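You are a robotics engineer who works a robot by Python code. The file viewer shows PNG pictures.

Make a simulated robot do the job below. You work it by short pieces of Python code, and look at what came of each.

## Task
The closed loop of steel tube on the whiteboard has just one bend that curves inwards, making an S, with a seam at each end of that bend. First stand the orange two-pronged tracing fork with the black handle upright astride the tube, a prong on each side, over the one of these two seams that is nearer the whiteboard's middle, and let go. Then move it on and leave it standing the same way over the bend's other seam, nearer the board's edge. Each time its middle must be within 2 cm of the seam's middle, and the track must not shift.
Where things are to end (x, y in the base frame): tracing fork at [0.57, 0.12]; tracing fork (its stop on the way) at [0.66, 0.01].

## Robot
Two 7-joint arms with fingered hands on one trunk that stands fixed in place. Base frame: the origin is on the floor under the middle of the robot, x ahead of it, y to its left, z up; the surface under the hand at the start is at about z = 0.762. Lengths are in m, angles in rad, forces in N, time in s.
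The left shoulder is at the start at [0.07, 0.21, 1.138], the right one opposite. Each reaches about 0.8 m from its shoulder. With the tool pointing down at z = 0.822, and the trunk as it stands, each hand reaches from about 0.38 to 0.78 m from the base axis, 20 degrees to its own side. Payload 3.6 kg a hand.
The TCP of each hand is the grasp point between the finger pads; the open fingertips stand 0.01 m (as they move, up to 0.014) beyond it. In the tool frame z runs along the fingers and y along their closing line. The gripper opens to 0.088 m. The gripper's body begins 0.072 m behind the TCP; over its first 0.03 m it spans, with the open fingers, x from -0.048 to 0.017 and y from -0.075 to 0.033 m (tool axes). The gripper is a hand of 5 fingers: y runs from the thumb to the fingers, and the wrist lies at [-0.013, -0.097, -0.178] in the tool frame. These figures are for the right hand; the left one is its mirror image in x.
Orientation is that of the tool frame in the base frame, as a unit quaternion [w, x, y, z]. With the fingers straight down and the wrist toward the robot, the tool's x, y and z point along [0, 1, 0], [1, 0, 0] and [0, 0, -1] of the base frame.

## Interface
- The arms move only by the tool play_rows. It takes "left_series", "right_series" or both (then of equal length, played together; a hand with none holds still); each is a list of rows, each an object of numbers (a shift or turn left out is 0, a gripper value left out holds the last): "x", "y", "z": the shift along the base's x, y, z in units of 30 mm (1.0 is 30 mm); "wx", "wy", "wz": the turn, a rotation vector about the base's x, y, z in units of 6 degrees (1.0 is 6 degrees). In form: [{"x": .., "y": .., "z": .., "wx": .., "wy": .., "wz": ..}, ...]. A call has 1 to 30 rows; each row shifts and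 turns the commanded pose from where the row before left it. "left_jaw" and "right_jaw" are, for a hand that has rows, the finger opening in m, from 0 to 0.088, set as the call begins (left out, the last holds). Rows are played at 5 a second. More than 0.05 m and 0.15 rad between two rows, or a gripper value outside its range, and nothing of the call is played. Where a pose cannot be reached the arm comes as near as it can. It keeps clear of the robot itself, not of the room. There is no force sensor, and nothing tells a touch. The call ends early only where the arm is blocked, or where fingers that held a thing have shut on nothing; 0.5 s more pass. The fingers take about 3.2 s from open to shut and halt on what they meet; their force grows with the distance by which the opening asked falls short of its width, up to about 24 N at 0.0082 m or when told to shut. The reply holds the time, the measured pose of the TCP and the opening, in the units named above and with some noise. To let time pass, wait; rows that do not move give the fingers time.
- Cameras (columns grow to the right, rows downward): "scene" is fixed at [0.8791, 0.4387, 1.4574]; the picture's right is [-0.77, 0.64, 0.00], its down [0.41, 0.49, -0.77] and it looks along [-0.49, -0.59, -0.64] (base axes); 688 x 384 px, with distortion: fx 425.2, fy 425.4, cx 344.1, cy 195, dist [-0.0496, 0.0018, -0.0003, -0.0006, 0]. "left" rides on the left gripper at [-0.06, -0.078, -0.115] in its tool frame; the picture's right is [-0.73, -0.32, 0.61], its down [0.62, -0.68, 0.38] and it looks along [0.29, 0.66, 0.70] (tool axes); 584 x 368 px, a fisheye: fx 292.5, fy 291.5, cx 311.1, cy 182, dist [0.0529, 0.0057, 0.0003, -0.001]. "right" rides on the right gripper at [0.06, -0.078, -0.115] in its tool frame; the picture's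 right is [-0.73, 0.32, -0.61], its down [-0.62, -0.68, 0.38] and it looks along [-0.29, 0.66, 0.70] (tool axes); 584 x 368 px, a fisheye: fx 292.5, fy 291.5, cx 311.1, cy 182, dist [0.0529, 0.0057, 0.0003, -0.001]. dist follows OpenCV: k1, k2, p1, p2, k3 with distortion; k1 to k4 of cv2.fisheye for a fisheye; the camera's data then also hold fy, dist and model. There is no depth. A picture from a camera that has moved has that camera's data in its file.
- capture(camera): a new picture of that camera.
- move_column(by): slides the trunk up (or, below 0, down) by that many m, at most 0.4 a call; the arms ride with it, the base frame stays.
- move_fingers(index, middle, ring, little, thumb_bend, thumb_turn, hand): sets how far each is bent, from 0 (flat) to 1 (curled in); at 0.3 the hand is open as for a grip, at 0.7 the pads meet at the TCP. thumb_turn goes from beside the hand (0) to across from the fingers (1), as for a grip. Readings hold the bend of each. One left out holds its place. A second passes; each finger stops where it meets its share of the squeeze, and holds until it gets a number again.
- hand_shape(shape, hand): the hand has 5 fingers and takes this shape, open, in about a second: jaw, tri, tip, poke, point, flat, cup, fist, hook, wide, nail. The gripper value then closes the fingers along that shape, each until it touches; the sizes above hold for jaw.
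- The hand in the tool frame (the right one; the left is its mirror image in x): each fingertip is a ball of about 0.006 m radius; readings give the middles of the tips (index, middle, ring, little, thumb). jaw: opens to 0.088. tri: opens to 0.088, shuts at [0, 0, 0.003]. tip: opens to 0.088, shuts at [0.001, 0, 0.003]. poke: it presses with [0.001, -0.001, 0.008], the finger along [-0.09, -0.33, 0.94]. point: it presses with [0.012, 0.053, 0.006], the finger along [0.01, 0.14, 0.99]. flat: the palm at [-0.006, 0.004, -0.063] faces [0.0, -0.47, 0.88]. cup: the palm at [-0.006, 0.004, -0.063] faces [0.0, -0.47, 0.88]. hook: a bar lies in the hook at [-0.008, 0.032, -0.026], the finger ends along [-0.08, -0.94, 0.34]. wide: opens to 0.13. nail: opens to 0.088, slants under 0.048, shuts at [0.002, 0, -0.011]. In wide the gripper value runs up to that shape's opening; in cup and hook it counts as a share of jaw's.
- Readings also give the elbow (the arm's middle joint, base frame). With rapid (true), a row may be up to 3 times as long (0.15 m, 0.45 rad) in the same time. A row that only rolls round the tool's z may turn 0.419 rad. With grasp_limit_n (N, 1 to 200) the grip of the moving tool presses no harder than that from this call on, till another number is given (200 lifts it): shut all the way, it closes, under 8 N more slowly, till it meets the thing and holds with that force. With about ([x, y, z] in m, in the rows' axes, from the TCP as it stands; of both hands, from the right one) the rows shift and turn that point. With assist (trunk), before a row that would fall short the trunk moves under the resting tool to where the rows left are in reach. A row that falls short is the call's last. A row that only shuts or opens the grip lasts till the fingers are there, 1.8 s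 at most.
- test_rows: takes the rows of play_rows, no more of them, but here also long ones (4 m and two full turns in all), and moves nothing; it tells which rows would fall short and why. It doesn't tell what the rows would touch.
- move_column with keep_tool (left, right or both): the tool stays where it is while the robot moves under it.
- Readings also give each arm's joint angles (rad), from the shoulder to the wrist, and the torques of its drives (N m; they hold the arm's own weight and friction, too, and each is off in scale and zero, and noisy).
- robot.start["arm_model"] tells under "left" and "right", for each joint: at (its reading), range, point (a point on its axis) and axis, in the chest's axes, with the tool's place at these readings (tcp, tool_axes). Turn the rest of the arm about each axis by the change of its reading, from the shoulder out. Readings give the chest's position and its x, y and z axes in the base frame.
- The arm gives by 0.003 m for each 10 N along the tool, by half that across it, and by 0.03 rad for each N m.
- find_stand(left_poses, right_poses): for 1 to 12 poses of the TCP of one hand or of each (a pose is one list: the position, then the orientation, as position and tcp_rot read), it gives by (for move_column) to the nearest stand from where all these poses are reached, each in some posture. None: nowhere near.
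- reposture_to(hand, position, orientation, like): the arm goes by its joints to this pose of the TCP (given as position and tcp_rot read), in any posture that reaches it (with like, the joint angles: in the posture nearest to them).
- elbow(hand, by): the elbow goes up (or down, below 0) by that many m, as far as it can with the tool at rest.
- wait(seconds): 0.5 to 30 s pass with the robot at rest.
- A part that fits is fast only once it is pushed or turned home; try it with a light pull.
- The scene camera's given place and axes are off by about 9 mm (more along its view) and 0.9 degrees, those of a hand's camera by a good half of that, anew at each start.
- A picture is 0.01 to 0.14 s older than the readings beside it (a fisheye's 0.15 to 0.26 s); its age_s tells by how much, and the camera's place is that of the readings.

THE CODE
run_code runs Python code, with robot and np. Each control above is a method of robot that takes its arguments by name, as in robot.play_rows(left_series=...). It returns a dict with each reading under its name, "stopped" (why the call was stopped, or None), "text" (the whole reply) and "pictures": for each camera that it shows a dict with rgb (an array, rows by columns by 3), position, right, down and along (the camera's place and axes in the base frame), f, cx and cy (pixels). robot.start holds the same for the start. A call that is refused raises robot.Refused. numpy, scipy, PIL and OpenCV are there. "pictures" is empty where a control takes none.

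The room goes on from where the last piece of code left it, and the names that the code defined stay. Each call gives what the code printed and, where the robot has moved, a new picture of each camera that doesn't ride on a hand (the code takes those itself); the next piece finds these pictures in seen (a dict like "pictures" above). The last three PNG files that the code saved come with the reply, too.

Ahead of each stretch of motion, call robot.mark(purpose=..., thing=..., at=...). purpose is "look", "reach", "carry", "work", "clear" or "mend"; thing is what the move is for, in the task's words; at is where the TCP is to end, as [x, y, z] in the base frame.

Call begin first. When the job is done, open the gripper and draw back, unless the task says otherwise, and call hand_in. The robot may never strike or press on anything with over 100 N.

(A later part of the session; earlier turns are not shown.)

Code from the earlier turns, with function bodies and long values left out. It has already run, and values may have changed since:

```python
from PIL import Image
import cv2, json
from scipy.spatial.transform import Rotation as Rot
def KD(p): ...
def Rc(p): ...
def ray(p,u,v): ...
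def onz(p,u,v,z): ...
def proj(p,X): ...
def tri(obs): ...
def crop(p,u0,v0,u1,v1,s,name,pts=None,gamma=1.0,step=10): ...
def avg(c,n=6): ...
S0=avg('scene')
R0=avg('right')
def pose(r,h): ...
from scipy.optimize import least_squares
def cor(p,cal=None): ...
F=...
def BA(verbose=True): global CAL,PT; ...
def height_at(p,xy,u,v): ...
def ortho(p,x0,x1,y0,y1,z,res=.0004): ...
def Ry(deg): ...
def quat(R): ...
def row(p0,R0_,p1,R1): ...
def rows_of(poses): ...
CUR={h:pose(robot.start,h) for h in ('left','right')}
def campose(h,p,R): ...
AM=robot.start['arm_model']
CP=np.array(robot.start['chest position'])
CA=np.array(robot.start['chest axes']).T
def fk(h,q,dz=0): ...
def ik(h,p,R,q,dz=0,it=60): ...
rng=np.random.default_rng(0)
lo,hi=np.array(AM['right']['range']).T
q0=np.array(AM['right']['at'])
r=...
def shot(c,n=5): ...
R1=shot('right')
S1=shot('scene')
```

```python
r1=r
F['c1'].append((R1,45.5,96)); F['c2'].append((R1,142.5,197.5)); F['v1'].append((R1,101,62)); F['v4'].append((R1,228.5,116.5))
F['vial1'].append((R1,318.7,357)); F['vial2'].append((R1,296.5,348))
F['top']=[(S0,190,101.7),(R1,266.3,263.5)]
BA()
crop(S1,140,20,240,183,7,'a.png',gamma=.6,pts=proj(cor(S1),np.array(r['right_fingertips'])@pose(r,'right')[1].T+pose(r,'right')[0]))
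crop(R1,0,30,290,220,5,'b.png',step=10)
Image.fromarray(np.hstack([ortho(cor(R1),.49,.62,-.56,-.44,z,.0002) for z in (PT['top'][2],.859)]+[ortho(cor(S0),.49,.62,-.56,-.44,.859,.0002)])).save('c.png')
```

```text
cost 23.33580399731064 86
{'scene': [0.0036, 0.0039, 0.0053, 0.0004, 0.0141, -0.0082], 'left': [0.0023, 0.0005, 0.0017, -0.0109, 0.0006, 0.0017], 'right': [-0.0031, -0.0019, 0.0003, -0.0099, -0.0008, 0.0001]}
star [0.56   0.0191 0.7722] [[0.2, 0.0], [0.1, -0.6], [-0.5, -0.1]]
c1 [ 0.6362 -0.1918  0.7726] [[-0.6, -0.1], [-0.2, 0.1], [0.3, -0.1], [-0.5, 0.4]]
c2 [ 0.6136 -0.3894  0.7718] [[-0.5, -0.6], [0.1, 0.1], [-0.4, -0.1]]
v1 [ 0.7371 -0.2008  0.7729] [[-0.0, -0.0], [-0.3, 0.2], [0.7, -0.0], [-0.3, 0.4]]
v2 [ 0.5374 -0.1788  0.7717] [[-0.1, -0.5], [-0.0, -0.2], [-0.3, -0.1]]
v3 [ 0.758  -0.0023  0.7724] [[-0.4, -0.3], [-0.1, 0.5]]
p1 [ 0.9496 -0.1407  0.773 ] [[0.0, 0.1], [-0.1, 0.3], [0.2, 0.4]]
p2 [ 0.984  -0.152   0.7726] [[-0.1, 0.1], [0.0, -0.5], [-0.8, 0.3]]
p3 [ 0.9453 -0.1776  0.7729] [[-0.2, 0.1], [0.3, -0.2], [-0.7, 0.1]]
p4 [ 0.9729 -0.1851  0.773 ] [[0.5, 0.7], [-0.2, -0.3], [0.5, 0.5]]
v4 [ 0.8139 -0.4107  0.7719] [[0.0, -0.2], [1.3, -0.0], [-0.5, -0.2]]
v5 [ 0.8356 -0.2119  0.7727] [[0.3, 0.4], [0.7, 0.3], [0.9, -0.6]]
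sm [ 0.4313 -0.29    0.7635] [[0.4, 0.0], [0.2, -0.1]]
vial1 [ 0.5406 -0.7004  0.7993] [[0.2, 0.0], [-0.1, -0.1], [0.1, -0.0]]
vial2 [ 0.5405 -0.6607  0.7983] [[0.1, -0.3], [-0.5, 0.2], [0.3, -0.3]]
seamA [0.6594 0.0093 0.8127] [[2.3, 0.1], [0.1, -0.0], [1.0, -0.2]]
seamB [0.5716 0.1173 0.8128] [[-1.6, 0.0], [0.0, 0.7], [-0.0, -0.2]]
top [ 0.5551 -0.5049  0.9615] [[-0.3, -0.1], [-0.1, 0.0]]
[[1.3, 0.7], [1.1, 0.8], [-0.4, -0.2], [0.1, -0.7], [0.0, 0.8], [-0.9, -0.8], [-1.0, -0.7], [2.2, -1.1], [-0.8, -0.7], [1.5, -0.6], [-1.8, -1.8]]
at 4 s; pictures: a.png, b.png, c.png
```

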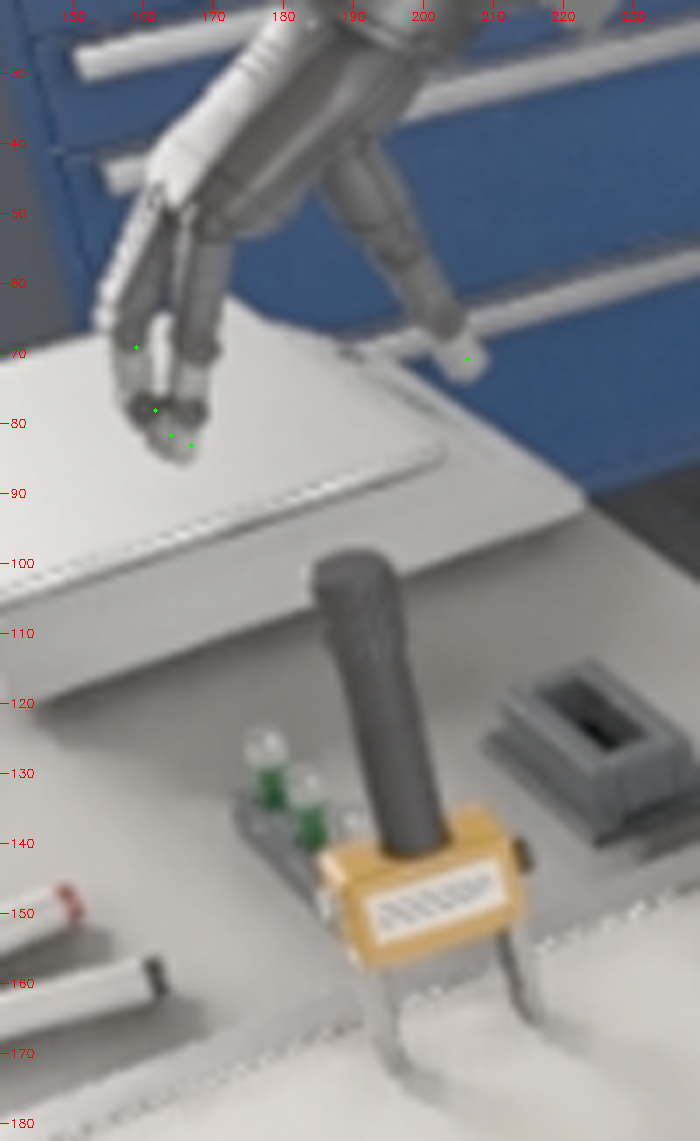

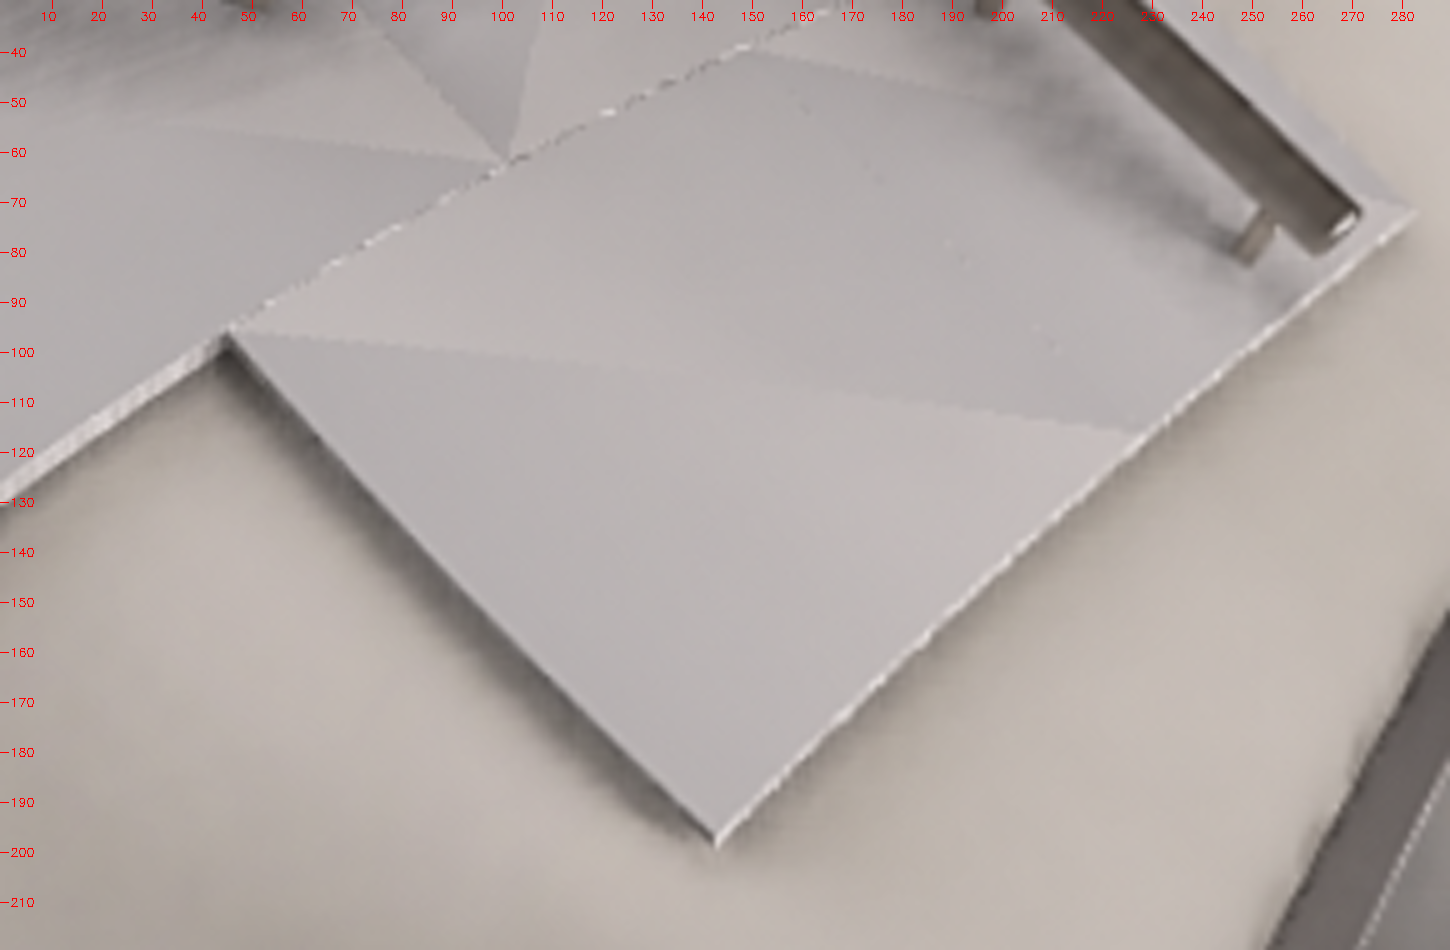

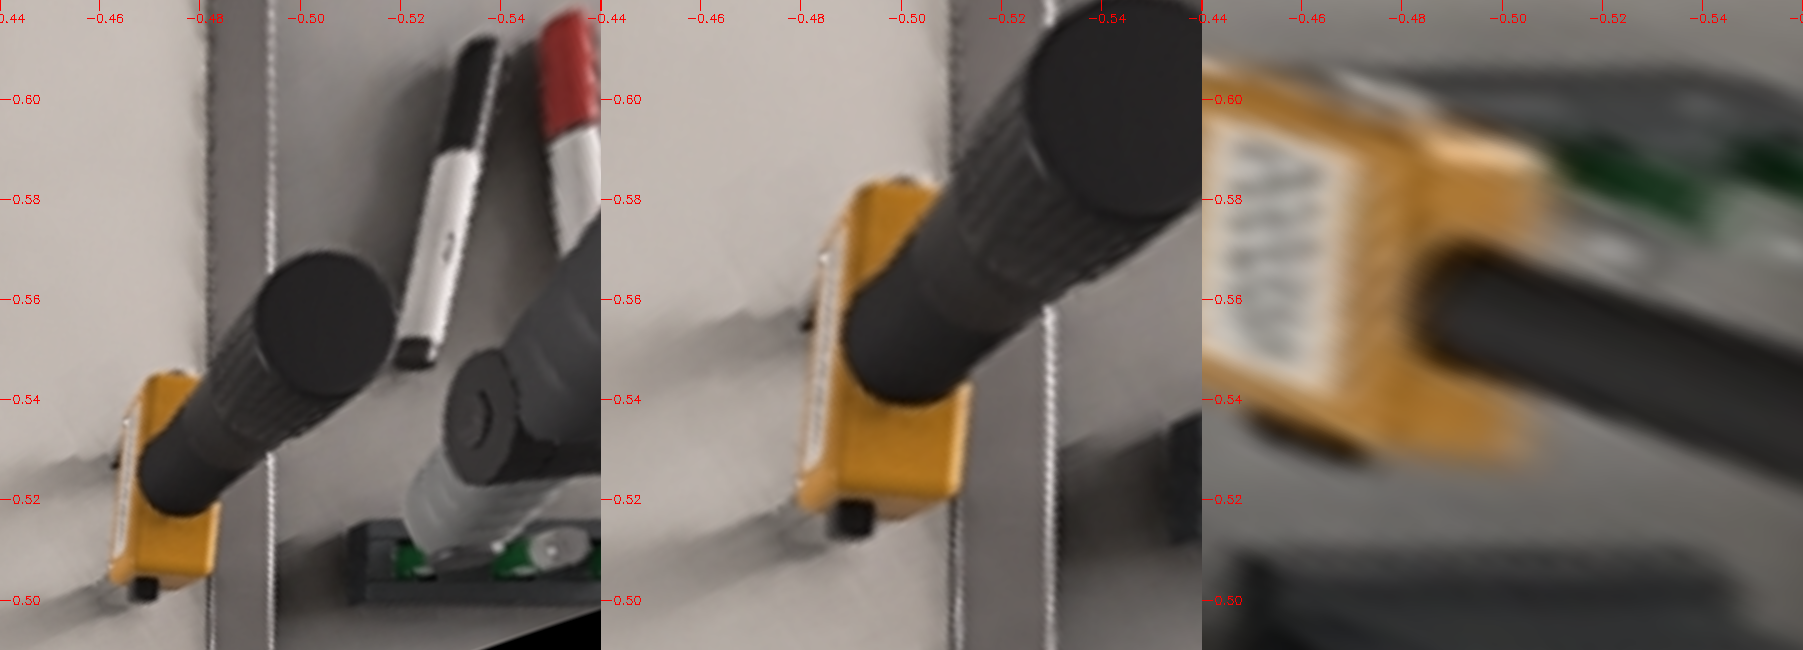

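```python
C=cor(R1); ax=np.array([.555,-.5045]); d=C['position'][:2]-ax; d/=np.linalg.norm(d)
print('cap low edge',height_at(C,ax+d*.014,231,271),'top edge',height_at(C,ax+d*.014,249.3,267),'base',height_at(C,ax+d*.0125,200.5,281))
S=cor(S0); print('body bottom',height_at(S,ax+[0,.013],203.5,154.5),'foot',onz(S,196,172.5,.762),onz(S,215.5,165,.762))
CUR['right']=(np.array([.553,-.494,1.03]),Ry(-2))
def dense(ps,n):
    out=[ps[0]]
    for (a,Ra),(b,Rb),k in zip(ps[:-1],ps[1:],n):
        w=Rot.from_matrix(Rb@Ra.T).as_rotvec()
        for s in np.linspace(0,1,k+1)[1:]: out.append((a*(1-s)+b*s,Rot.from_rotvec(w*s).as_matrix()@Ra))
    return out
A=np.array
for y0 in (-4,):
    ps=[CUR['right'],(A([.555,-.503,.949]),Ry(y0)),(A([.555,-.503,1.0]),Ry(y0)),(A([.62,-.2,1.03]),Ry(y0)),
    (A([.659,.01,1.03]),Ry(y0-2)),(A([.659,.01,.958]),Ry(y0-2)),(A([.659,.01,1.03]),Ry(y0-2)),
    (A([.63,.08,1.03]),Ry(y0-2+45)),(A([.571,.117,1.03]),Ry(y0+88)),(A([.571,.117,.958]),Ry(y0+88)),(A([.571,.117,1.05]),Ry(y0+88))]
    n=[2,1,4,4,2,2,3,3,2,2]; rs=rows_of(dense(ps,n))
    ls=rows_of(dense([CUR['left'],(A([.47,.33,1.05]),Ry(-50))],[3])); ls+=[{'x':0}]*(len(rs)-len(ls))
    print(np.cumsum(n),robot.test_rows(right_series=rs,left_series=ls)['text'])
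```

```text
cap low edge (array([ 0.5465, -0.493 ,  0.9314]), np.float64(0.232)) top edge (array([ 0.5456, -0.4941,  0.9628]), np.float64(0.204)) base (array([ 0.5477, -0.4939,  0.8456]), np.float64(0.313))
body bottom (array([ 0.556 , -0.4919,  0.8136]), np.float64(1.173)) foot [ 0.5838683  -0.50191033  0.762     ] [ 0.52735492 -0.49977471  0.762     ]
[ 2  3  7 11 13 15 18 21 23 25] every row is in reach
left fingertips at the last pose, as now bent (base frame): [[0.496, 0.291, 1.048], [0.508, 0.3, 1.047], [0.518, 0.309, 1.05], [0.527, 0.319, 1.066], [0.437, 0.371, 1.049]]
right fingertips at the last pose, as now bent (base frame): [[0.571, 0.166, 1.048], [0.585, 0.166, 1.047], [0.599, 0.164, 1.05], [0.612, 0.161, 1.066], [0.565, 0.067, 1.049]]
at 4 s; pictures: scene
```

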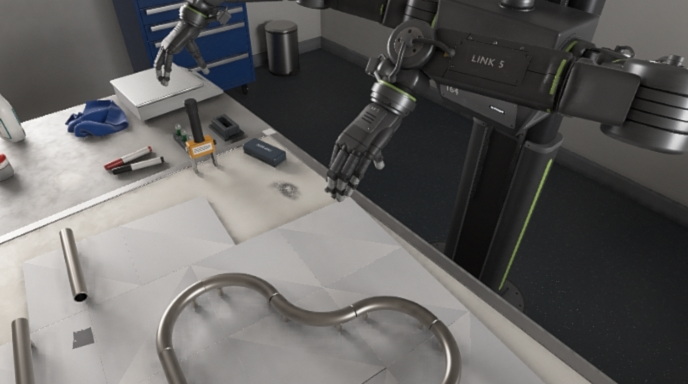

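```python
def sm(s): return s*s*(3-2*s)
def lerp(P0,P1,n,ease=sm):
    (a,Ra),(b,Rb)=P0,P1; w=Rot.from_matrix(Rb@Ra.T).as_rotvec()
    return [(a+(A(b)-a)*ease(s),Rot.from_rotvec(w*ease(s)).as_matrix()@Ra) for s in np.linspace(0,1,n+1)[1:]]
def show(r,h='right'):
    p,R=pose(r,h); e=Rot.from_matrix(R@CUR[h][1].T).as_rotvec()
    print('t',r['t'],'stopped',r['stopped'],h,p,'err',(p-CUR[h][0]).round(4),np.degrees(e).round(2),'w',r[h+'_grip_width'],'\n q',r[h+'_joint angles'],'\n tau',r[h+'_joint torques'])
def play(right=None,left=None,**kw):
    a={}
    if right: a['right_series']=rows_of([CUR['right']]+right)
    if left: a['left_series']=rows_of([CUR['left']]+left)
    r=robot.play_rows(**a,**kw)
    if right: CUR['right']=right[-1]; show(r,'right')
    if left: CUR['left']=left[-1]; show(r,'left')
    if r['stopped']: print(r['text'])
    return r
robot.mark(purpose='reach',thing='tracing fork',at=[.555,-.503,.949])
r=robot.hand_shape(shape='tri',hand='right'); print(r['right_fingertips'],r['right_bend'])
G=A([.555,-.5032,.949]); n=10
a=CUR['right'][0]; path=[]
for s in np.linspace(0,1,n+1)[1:]:
    h=sm(min(1,s*2)); path.append((A([a[0]+(G[0]-a[0])*h,a[1]+(G[1]-a[1])*h,a[2]+(G[2]-a[2])*sm(s)]),Ry(-2-2.3*h)))
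r=play(right=path,left=lerp(CUR['left'],(A([.47,.33,1.05]),Ry(-50)),n),right_jaw=.052)
print(r['right_fingertips'])
R2=shot('right');S2=shot('scene');L2=shot('left'); r2=r
crop(R2,160,130,460,368,4,'a.png',step=20,gamma=.6)
crop(S2,150,40,250,183,7,'b.png',gamma=.6)
crop(L2,0,0,584,368,2,'c.png',step=20)
```

```text
[[0.0071, 0.0486, 0.0018], [-0.0067, 0.0503, 0.0025], [-0.0204, -0.0066, -0.0422], [-0.0315, -0.0069, -0.047], [0.0003, -0.0491, 0.001]] [0.31, 0.3, 0.92, 0.92, 0.3, 0.97]
t 8.1 stopped None right [ 0.5559 -0.5025  0.9491] err [0.0009 0.0007 0.0001] [-0.08  0.08  0.  ] w 0.0519 
 q [1.691, 1.354, -1.751, 1.442, 1.482, -0.874, 0.206] 
 tau [6.57, -0.46, 3.77, 0.71, 0.18, 0.36, -0.07]
t 8.1 stopped None left [0.4696 0.3326 1.0503] err [-0.0004  0.0026  0.0003] [-0.04  0.11 -0.23] w 0.0881 
 q [1.93, 1.407, -1.686, 1.831, 1.972, -1.201, -0.464] 
 tau [4.85, -3.01, 5.5, 0.18, -0.09, 0.19, 0.06]
[[0.0073, 0.0325, 0.0035], [-0.0073, 0.0317, 0.0033], [-0.0213, -0.0058, -0.0479], [-0.0305, -0.0066, -0.0518], [0.0001, -0.0319, 0.0028]]
at 8 s; pictures: scene, a.png, b.png, c.png
```

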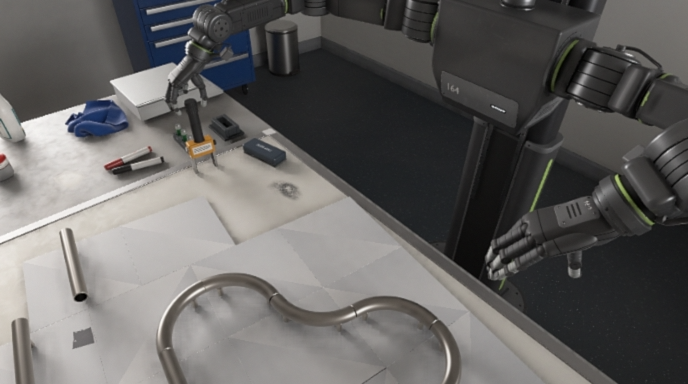

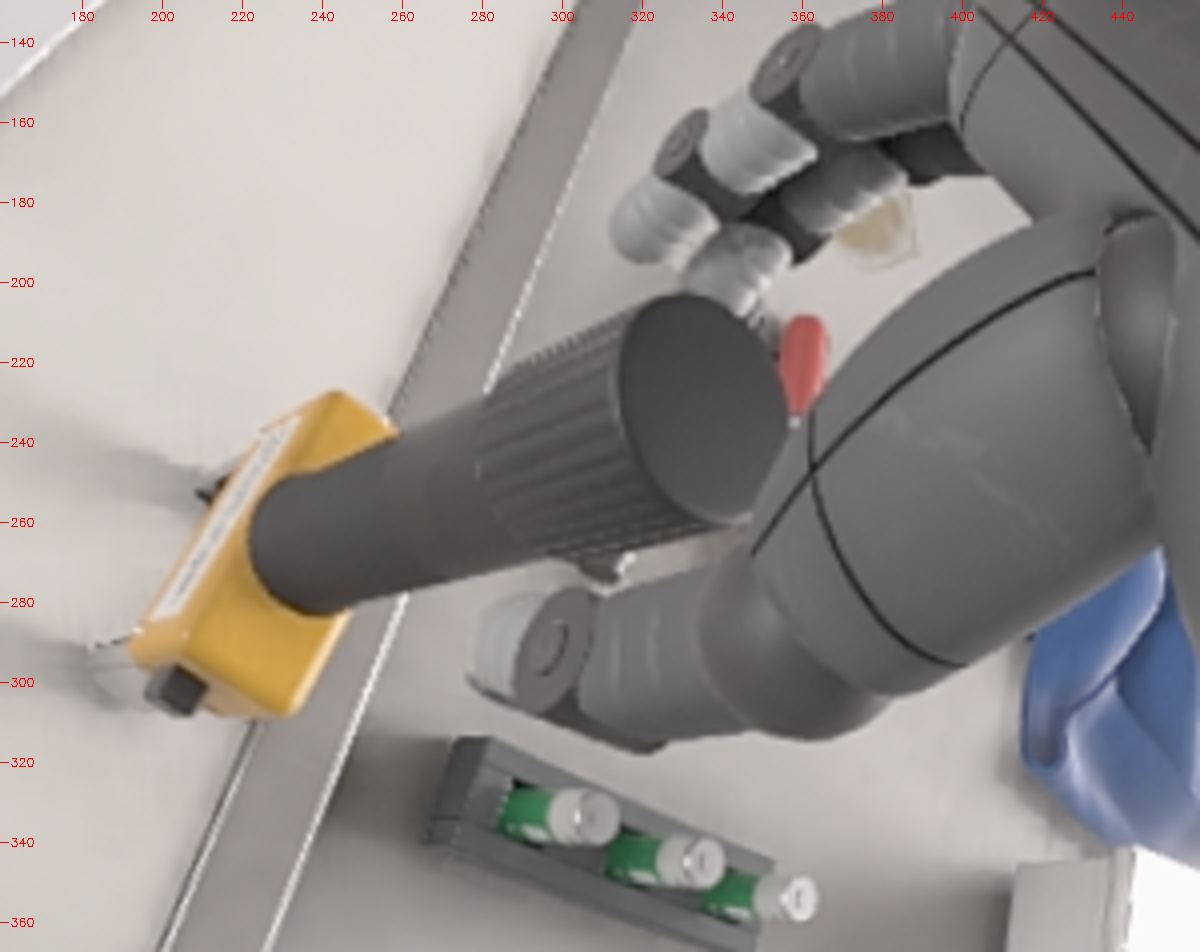

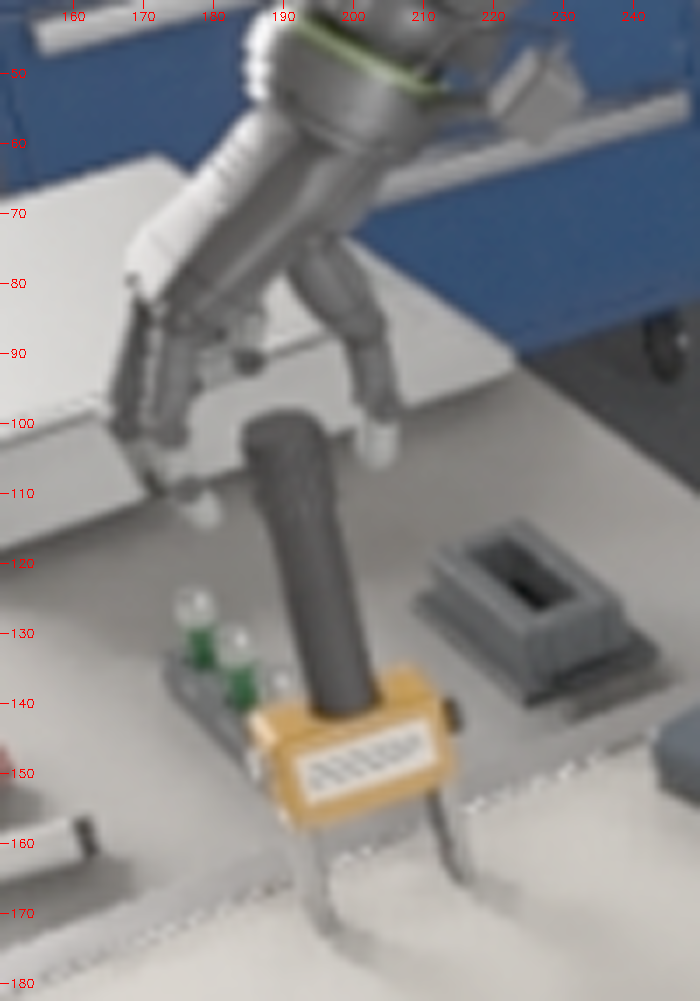

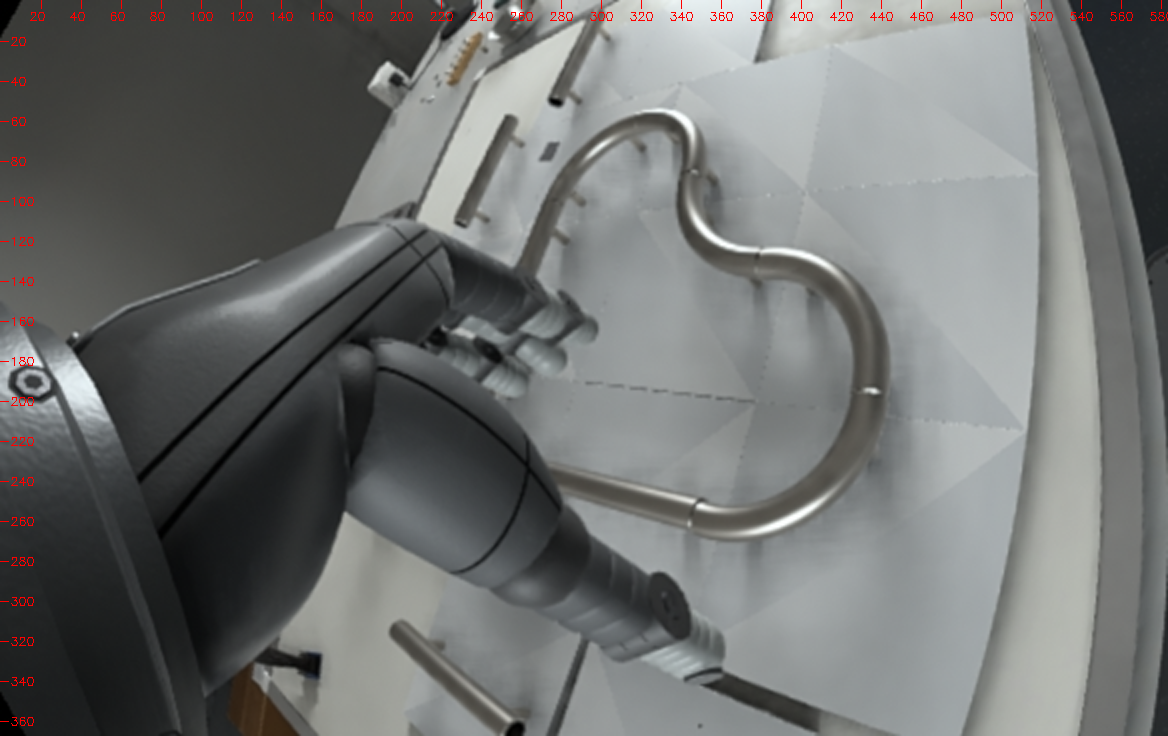

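```python
rim2=[(314.3,222),(319,208.5),(330,203),(345,208),(355.5,226),(341,260.3),(325,253),(316.5,238)]
rim1=[(249.2,262),(252.5,250),(263,243.3),(275,248),(283.2,265),(280,277),(268,283.5),(256,279)]
def fitrim(obs,r0=None,x0=(.555,-.504,.961,.014)):
    def res(x):
        o=[np.linalg.norm(onz(p,u,v,x[2])[:2]-x[:2])-x[3] for p,rim in obs for u,v in rim]
        if r0: o.append(10*(x[3]-r0))
        return 1000*A(o)
    s=least_squares(res,x0); return s.x.round(4),s.fun.round(1)
print(fitrim([(cor(R1),rim1),(cor(R2),rim2)]))
print(fitrim([(cor(R2),rim2)],.014)); print(fitrim([(cor(R1),rim1)],.014))
def mpose(h='right',n=6):
    rs=[robot.capture(camera='scene') for _ in range(n)]
    if h+'_position' not in rs[0]: return None
    ps=[pose(x,h) for x in rs]; return np.mean([p for p,_ in ps],0),Rot.from_matrix([R for _,R in ps]).mean().as_matrix()
print(mpose())
p,R=pose(r2,'right'); T=A(r2['right_fingertips'])@R.T+p
print(proj(cor(R2),T).round(1)); print(proj(cor(S2),T).round(1))
X=fitrim([(cor(R1),rim1),(cor(R2),rim2)])[0][:3]; print('top in tool',R.T@(X-p))
crop(R2,260,160,380,320,6,'a.png',step=20,gamma=.6,pts=proj(cor(R2),T))
```

```text
(array([ 0.5525, -0.5036,  0.9667,  0.0137]), array([-0.2,  0.7,  1.4,  0.5, -0.5, -0.6, -0.6, -0.2, -0.7, -0.9, -0.9,
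        0.1, -0. ,  1.2,  0.8, -0.2]))
(array([ 0.5524, -0.505 ,  0.9659,  0.014 ]), array([-0.2,  0. , -0. ,  0.5, -0.4,  0.1,  0.2, -0.2, -0. ]))
(array([ 0.5542, -0.504 ,  0.9642,  0.014 ]), array([-0.5, -0.1,  0.6, -0.1, -0.3,  0. ,  0.2,  0.2, -0. ]))
None
[[318.5 181.7]
 [335.9 197.6]
 [414.3 239.9]
 [433.2 250.2]
 [287.6 285.8]]
[[179.2 112.9]
 [177.5 110.3]
 [185.9  84.6]
 [184.5  81.7]
 [203.6 104.1]]
top in tool [-0.00137742 -0.00333198 -0.01759348]
at 8 s; pictures: a.png
```

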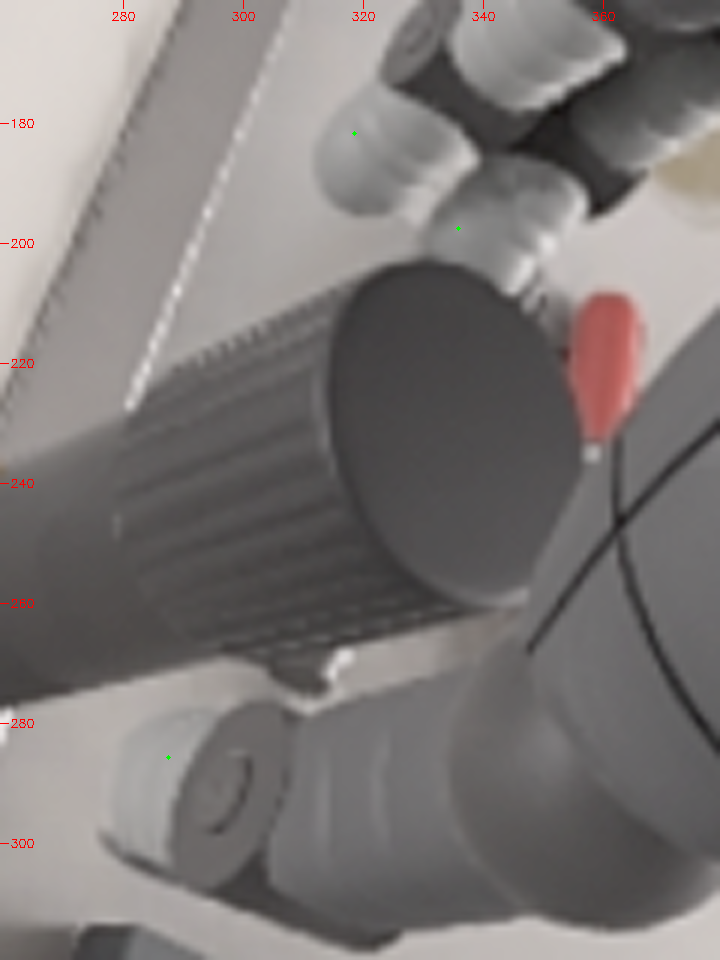

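```python
G=CUR['right'][0]+[-.0015,-.0013,0]; RG=CUR['right'][1]
robot.mark(purpose='reach',thing='tracing fork',at=G.tolist())
r=play(right=[(G,RG)]*6,right_jaw=0.0,grasp_limit_n=14)
print(r['right_fingertips']); r3=r
R3=shot('right');S3=shot('scene')
crop(R3,160,130,460,368,4,'a.png',step=20,gamma=.6)
crop(S3,150,40,250,183,7,'b.png',gamma=.6)
```

```text
t 9.8 stopped None right [ 0.5542 -0.5045  0.949 ] err [0.0007 0.     0.    ] [-0.08  0.08  0.  ] w 0.0219 
 q [1.689, 1.358, -1.751, 1.442, 1.484, -0.874, 0.201] 
 tau [6.63, -0.08, 3.56, 0.8, 0.16, 0.35, -0.1]
[[0.0083, 0.0156, 0.0043], [-0.0072, 0.0149, 0.0032], [-0.0208, -0.006, -0.0484], [-0.0292, -0.0062, -0.0539], [-0.0003, -0.019, 0.0024]]
at 10 s; pictures: scene, a.png, b.png
```

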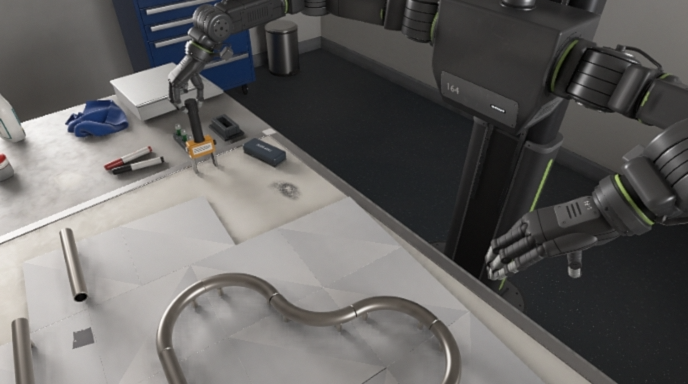

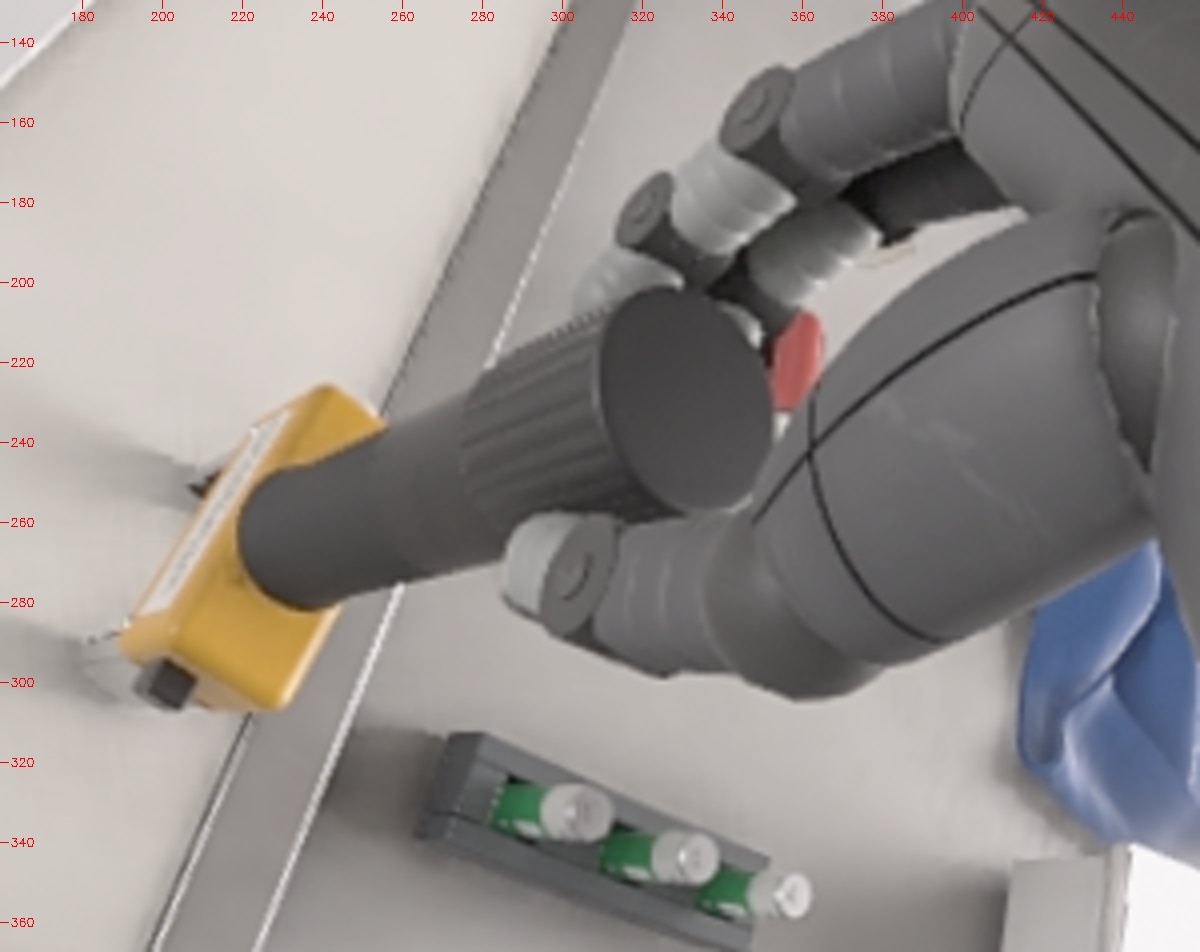

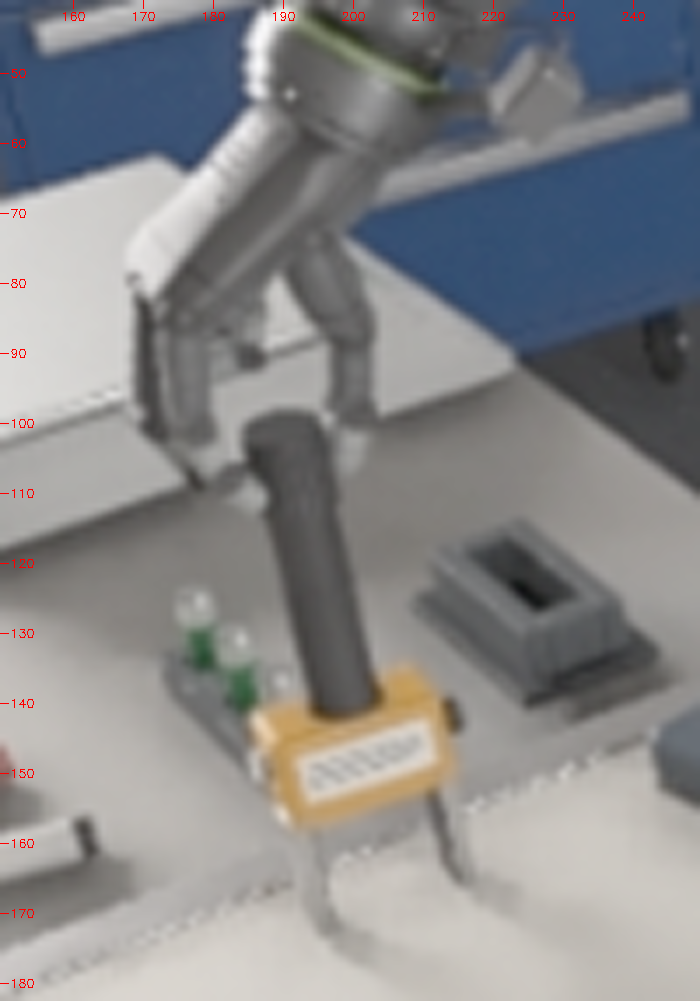

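```python
robot.mark(purpose='carry',thing='tracing fork',at=[.66,.01,.959])
r=play(right=lerp(CUR['right'],(G+[0,0,.06],RG),6))
print(r['right_fingertips']); r4=r
R4=shot('right');S4=shot('scene')
crop(R4,160,130,460,368,4,'a.png',step=20,gamma=.6)
crop(S4,150,40,250,183,7,'b.png',gamma=.6)
```

```text
t 11.5 stopped None right [ 0.5542 -0.5059  1.0072] err [ 0.0007 -0.0014 -0.0018] [-0.07  0.25  0.  ] w 0.0193 
 q [1.775, 1.353, -1.663, 1.429, 1.496, -1.044, 0.173] 
 tau [8.14, -1.37, 4.38, 1.0, 0.07, 0.44, 0.05]
[[0.0076, 0.0161, 0.0046], [-0.0084, 0.0146, 0.0035], [-0.02, -0.0053, -0.0551], [-0.0306, -0.0051, -0.0594], [-0.0003, -0.019, 0.0024]]
at 12 s; pictures: scene, a.png, b.png
```

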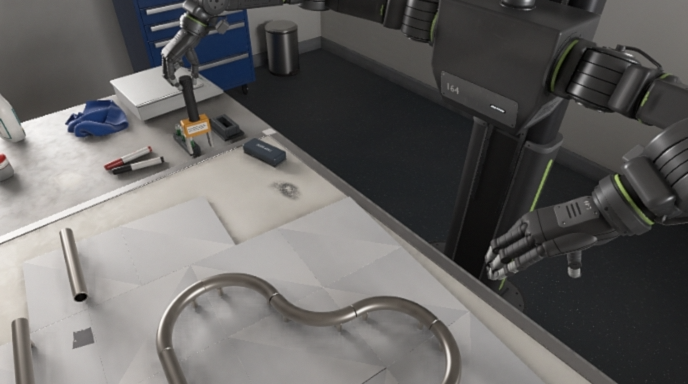

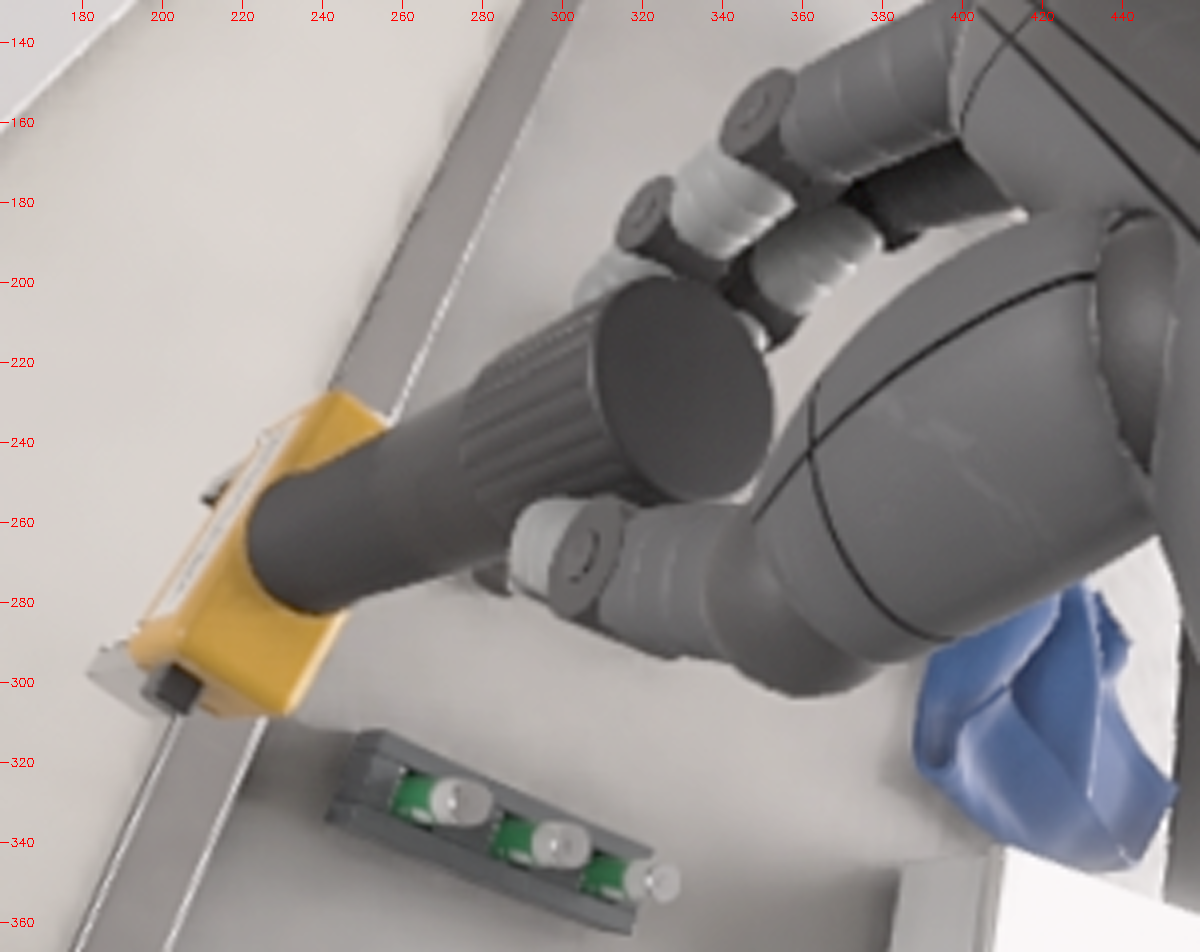

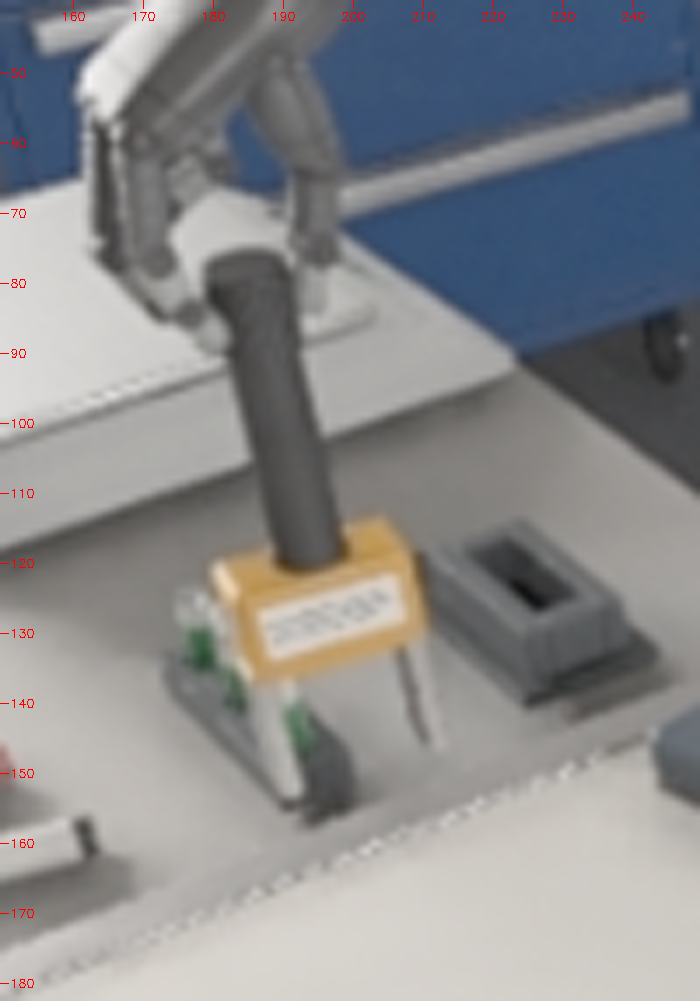

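```python
# camera in tool frame (corrected)
def toolcam(p):
    q=dict(p); q['position']=A([.06,-.078,-.115])
    p0,R0_=pose(robot.start,'right'); 
    Rs=[pose(rr,'right')[1].T@Rc(pp) for rr,pp in [(robot.start,R0),(r1,R1),(r2,R2),(r3,R3),(r4,R4)]]
    ts=[pose(rr,'right')[1].T@(pp['position']-pose(rr,'right')[0]) for rr,pp in [(robot.start,R0),(r1,R1),(r2,R2),(r3,R3),(r4,R4)]]
    q['right'],q['down'],q['along']=np.mean(Rs,0).T; q['position']=np.mean(ts,0); return cor(q)
def track(Pa,Pb,uv,h=5,s=14,guess=(0,0)):
    k=8; u,v=int(round(uv[0])),int(round(uv[1])); gu,gv=[int(round(g)) for g in guess]
    f=lambda P,u,v,h:cv2.resize((P['rgb'][v-h:v+h+1,u-h:u+h+1].astype(np.float32)/255)**.6,None,fx=k,fy=k,interpolation=cv2.INTER_CUBIC)
    m=cv2.matchTemplate(f(Pb,u+gu,v+gv,h+s),f(Pa,u,v,h),cv2.TM_CCOEFF_NORMED); _,mx,_,l=cv2.minMaxLoc(m)
    return A(uv)+A(l)/k-s+[gu,gv],mx
FE=[((309.5,224),.963),((316,246),.963),((350,232),.963),((219.5,260),.853),((236,281),.853),((228,248),.853),((241.5,226.5),.853),((204,300),.843),((197,282),.825),((207.5,251.5),.762)]
p3,RR3=pose(r3,'right'); TC=toolcam(R3)
XF=A([RR3.T@(onz(cor(R3),*uv,z)-p3) for uv,z in FE])   # fork points, tool frame when standing upright
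UP=RR3.T@[0,0,1.]; FOOT=RR3.T@(A([.5540,-.5035,.762])-p3); TOP=FOOT+UP*.201; PD=RR3.T@A([np.cos(np.radians(-4.3)),np.sin(np.radians(-4.3)),0])
def forkpose(Pb,rr,s=8,x0=None,pr=True):
    g=[(0,0)]*len(FE) if x0 is None else proj(TC,XF@Rot.from_rotvec(x0[3:]).as_matrix().T+x0[:3])-A([f[0] for f in FE])
    ob=[track(R3,Pb,uv,4,s,gg) for (uv,z),gg in zip(FE,g)]; uvs=A([o[0] for o in ob]); w=A([1 if o[1]>.8 else .1 for o in ob])
    base=proj(TC,XF)-A([f[0] for f in FE])
    def res(x): return np.r_[((proj(TC,XF@Rot.from_rotvec(x[3:]).as_matrix().T+x[:3])-base-uvs)*w[:,None]).ravel()/.4,x[:3]/.004]
    so=least_squares(res,np.zeros(6),loss='cauchy',x_scale=.01) if False else least_squares(res,np.zeros(6),loss='soft_l1',x_scale=.01)
    x=so.x; Q=Rot.from_rotvec(x[3:]).as_matrix(); p,R=pose(rr,'right')
    o=dict(x=x,Q=Q,foot_t=Q@FOOT+x[:3],foot=R@(Q@FOOT+x[:3])+p,top=R@(Q@TOP+x[:3])+p,up=R@Q@UP); d=R@Q@PD; o['yaw']=np.degrees(np.arctan2(d[1],d[0]))
    if pr:
        print('shift',(uvs-A([f[0] for f in FE])).round(1).tolist(),[round(q[1],2) for q in ob]); print('res',(so.fun[:-3]*.4).round(1))
        print('t',x[:3].round(4),'rot',np.degrees(x[3:]).round(2),'foot',o['foot'].round(4),'top',o['top'].round(4),'lean deg',np.degrees(o['up'][:2]).round(2),'yaw',round(o['yaw'],1))
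    return o
fp=forkpose(R4,r4); _=forkpose(R2,r2)
crop(L2,300,30,450,180,7,'a.png')
```

```text
shift [[-1.1, -3.8], [-0.1, -3.2], [-0.1, 1.8], [2.1, 1.4], [1.9, 1.1], [2.4, 1.0], [1.8, 2.9], [1.9, 1.1], [2.6, 1.0], [2.9, 2.5]] [0.98, 0.94, 0.89, 0.99, 0.99, 0.99, 0.67, 0.99, 0.95, 0.9]
res [ 0.6  0.8 -0.5  0.1  0.1 -3.8 -0.  -0.4  0.1 -0.1 -0.2  0.2  0.1 -0.1
 -0.  -0.4 -0.3  0.2  0.3  0.3]
t [0.0003 0.001  0.0001] rot [ 0.47 -1.33  1.11] foot [ 0.5526 -0.5089  0.8202] top [ 0.5552 -0.5044  1.0211] lean deg [0.74 1.28] yaw -5.4
shift [[4.6, 1.5], [4.6, 1.1], [3.8, 0.4], [2.6, 1.8], [2.5, 1.4], [2.8, 1.2], [2.2, 1.5], [2.8, 1.6], [2.5, 1.5], [1.9, 1.5]] [0.98, 0.87, 0.97, 0.99, 0.99, 1.0, 1.0, 0.99, 0.98, 0.97]
res [-0.1 -0.3  0.  -0.   0.1  0.5  0.  -0.2  0.3  0.  -0.2  0.2  0.  -0.1
  0.1 -0.   0.   0.1 -0.2 -0. ]
t [-0.002   0.0005 -0.0007] rot [ 0.28 -0.11 -0.15] foot [ 0.5551 -0.5038  0.7628] top [ 0.5561 -0.5035  0.9638] lean deg [0.29 0.09] yaw -4.1
at 12 s; pictures: a.png
```

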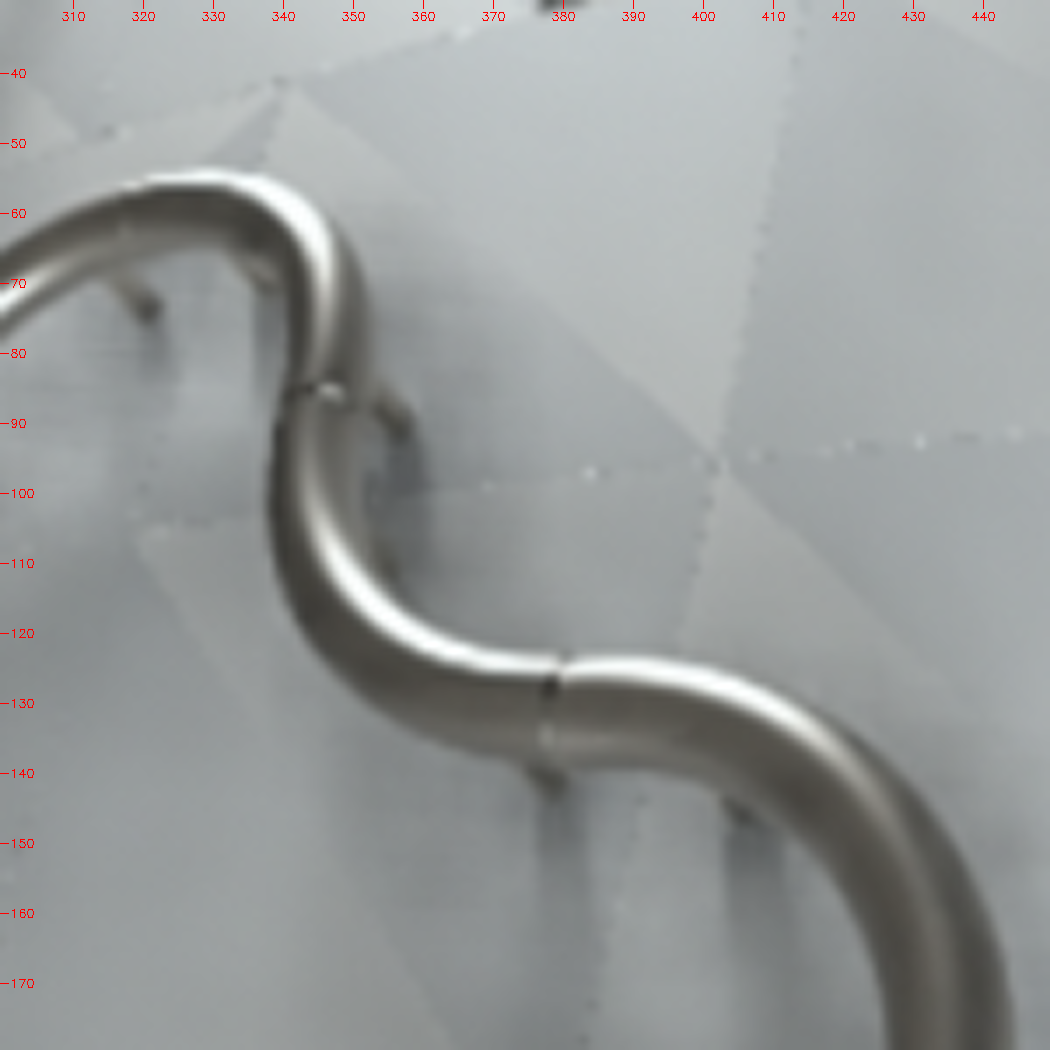

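```python
F['star'].append((L2,402.2,95.7)); F['v1'].append((L2,340.3,41.5)); F['v3'].append((L2,318.5,105.8)); F['seamA'].append((L2,346,86)); F['seamB'].append((L2,378.8,130.7))
BA(False); print(PT['seamA'],PT['seamB'],PT['star'],PT['sm'],PT['top'])
def target(fp,xy,zfoot,yaw):
    # tool pose that makes the fork upright, prong line at yaw, foot at xy,zfoot
    up=fp['Q']@UP; pd=fp['Q']@PD; pd=pd-up*(pd@up); pd/=np.linalg.norm(pd)
    Mt=np.c_[pd,np.cross(up,pd),up]; a=np.radians(yaw); Mw=np.c_[[np.cos(a),np.sin(a),0],[-np.sin(a),np.cos(a),0],[0,0,1]]
    R=Mw@Mt.T; return A([xy[0],xy[1],zfoot])-R@fp['foot_t'],R
SA=PT['seamA'][:2].copy(); SB=PT['seamB'][:2].copy()
T=target(fp,SA,.847,-6); print(T[0])
n=22; path=lerp(CUR['right'],T,n); z0=CUR['right'][0][2]
for i,(p,R) in enumerate(path): p[2]=z0+(T[0][2]-z0)*sm(min(1,(i+1)/9))
print(robot.test_rows(right_series=rows_of([CUR['right']]+path))['text'])
robot.mark(purpose='carry',thing='tracing fork',at=[float(T[0][0]),float(T[0][1]),.959])
r=play(right=path); r5=r; print(r['right_fingertips'],r['chest position'],r['left_position'])
R5=shot('right');S5=shot('scene');L5=shot('left')
fp=forkpose(R5,r5,x0=fp['x'],s=5)
crop(R5,100,130,400,368,4,'a.png',step=20,gamma=.7)
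crop(S5,200,140,340,340,5,'b.png',gamma=.7)
crop(L5,260,0,420,140,7,'c.png')
```

```text
cost 29.47124203509464 96
{'scene': [0.0046, 0.0035, 0.0084, 0.0008, 0.0127, -0.0084], 'left': [0.0022, 0.0006, 0.0021, -0.0109, 0.0028, 0.0012], 'right': [-0.0031, -0.0021, 0.0002, -0.0109, -0.0012, -0.0002]}
[0.65757699 0.00837949 0.81417042] [0.57131305 0.11607854 0.81419375] [0.55926792 0.01851371 0.77274662] [ 0.43097069 -0.29003971  0.76414271] [ 0.5549038  -0.50485924  0.96163262]
[0.65672633 0.00718472 1.03405654]
every row is in reach
right fingertips at the last pose, as now bent (base frame): [[0.673, 0.012, 1.03], [0.67, -0.002, 1.031], [0.65, -0.015, 1.088], [0.649, -0.025, 1.092], [0.638, 0.008, 1.032]]
t 17.3 stopped None right [0.6575 0.008  1.0341] err [0.0008 0.0008 0.    ] [ 0.07 -0.03  0.27] w 0.0191 
 q [1.813, 0.157, -1.73, 1.161, 1.251, -1.241, 1.175] 
 tau [13.38, 1.51, 3.21, -0.05, -0.32, 0.24, 0.03]
[[0.0076, 0.0161, 0.0046], [-0.0071, 0.0144, 0.0031], [-0.0215, -0.0046, -0.054], [-0.0306, -0.0051, -0.0594], [-0.0003, -0.019, 0.0024]] [0.004, 0.0024, 1.1385] [0.4687, 0.3324, 1.0501]
shift [[-1.5, -3.4], [2.5, 0.8], [-0.5, 2.0], [1.1, 1.9], [1.4, 1.6], [1.0, 1.9], [0.9, 2.0], [1.6, 2.2], [2.6, 2.4], [1.5, 3.2]] [0.98, 0.93, 0.9, 1.0, 0.99, 0.99, 0.94, 0.98, 0.66, 0.94]
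res [ 0.8  4.  -3.  -0.3  0.1 -1.6  0.   0.2 -0.1  0.3  0.1  0.2  0.   0.1
 -0.1 -0.2 -0.1 -0.   0.1 -0.7]
t [-0.0004 -0.0001  0.0006] rot [ 0.31 -0.82  0.  ] foot [0.658  0.0105 0.8465] top [0.6572 0.0085 1.0475] lean deg [-0.25 -0.57] yaw -4.6
at 17 s; pictures: scene, a.png, b.png, c.png
```

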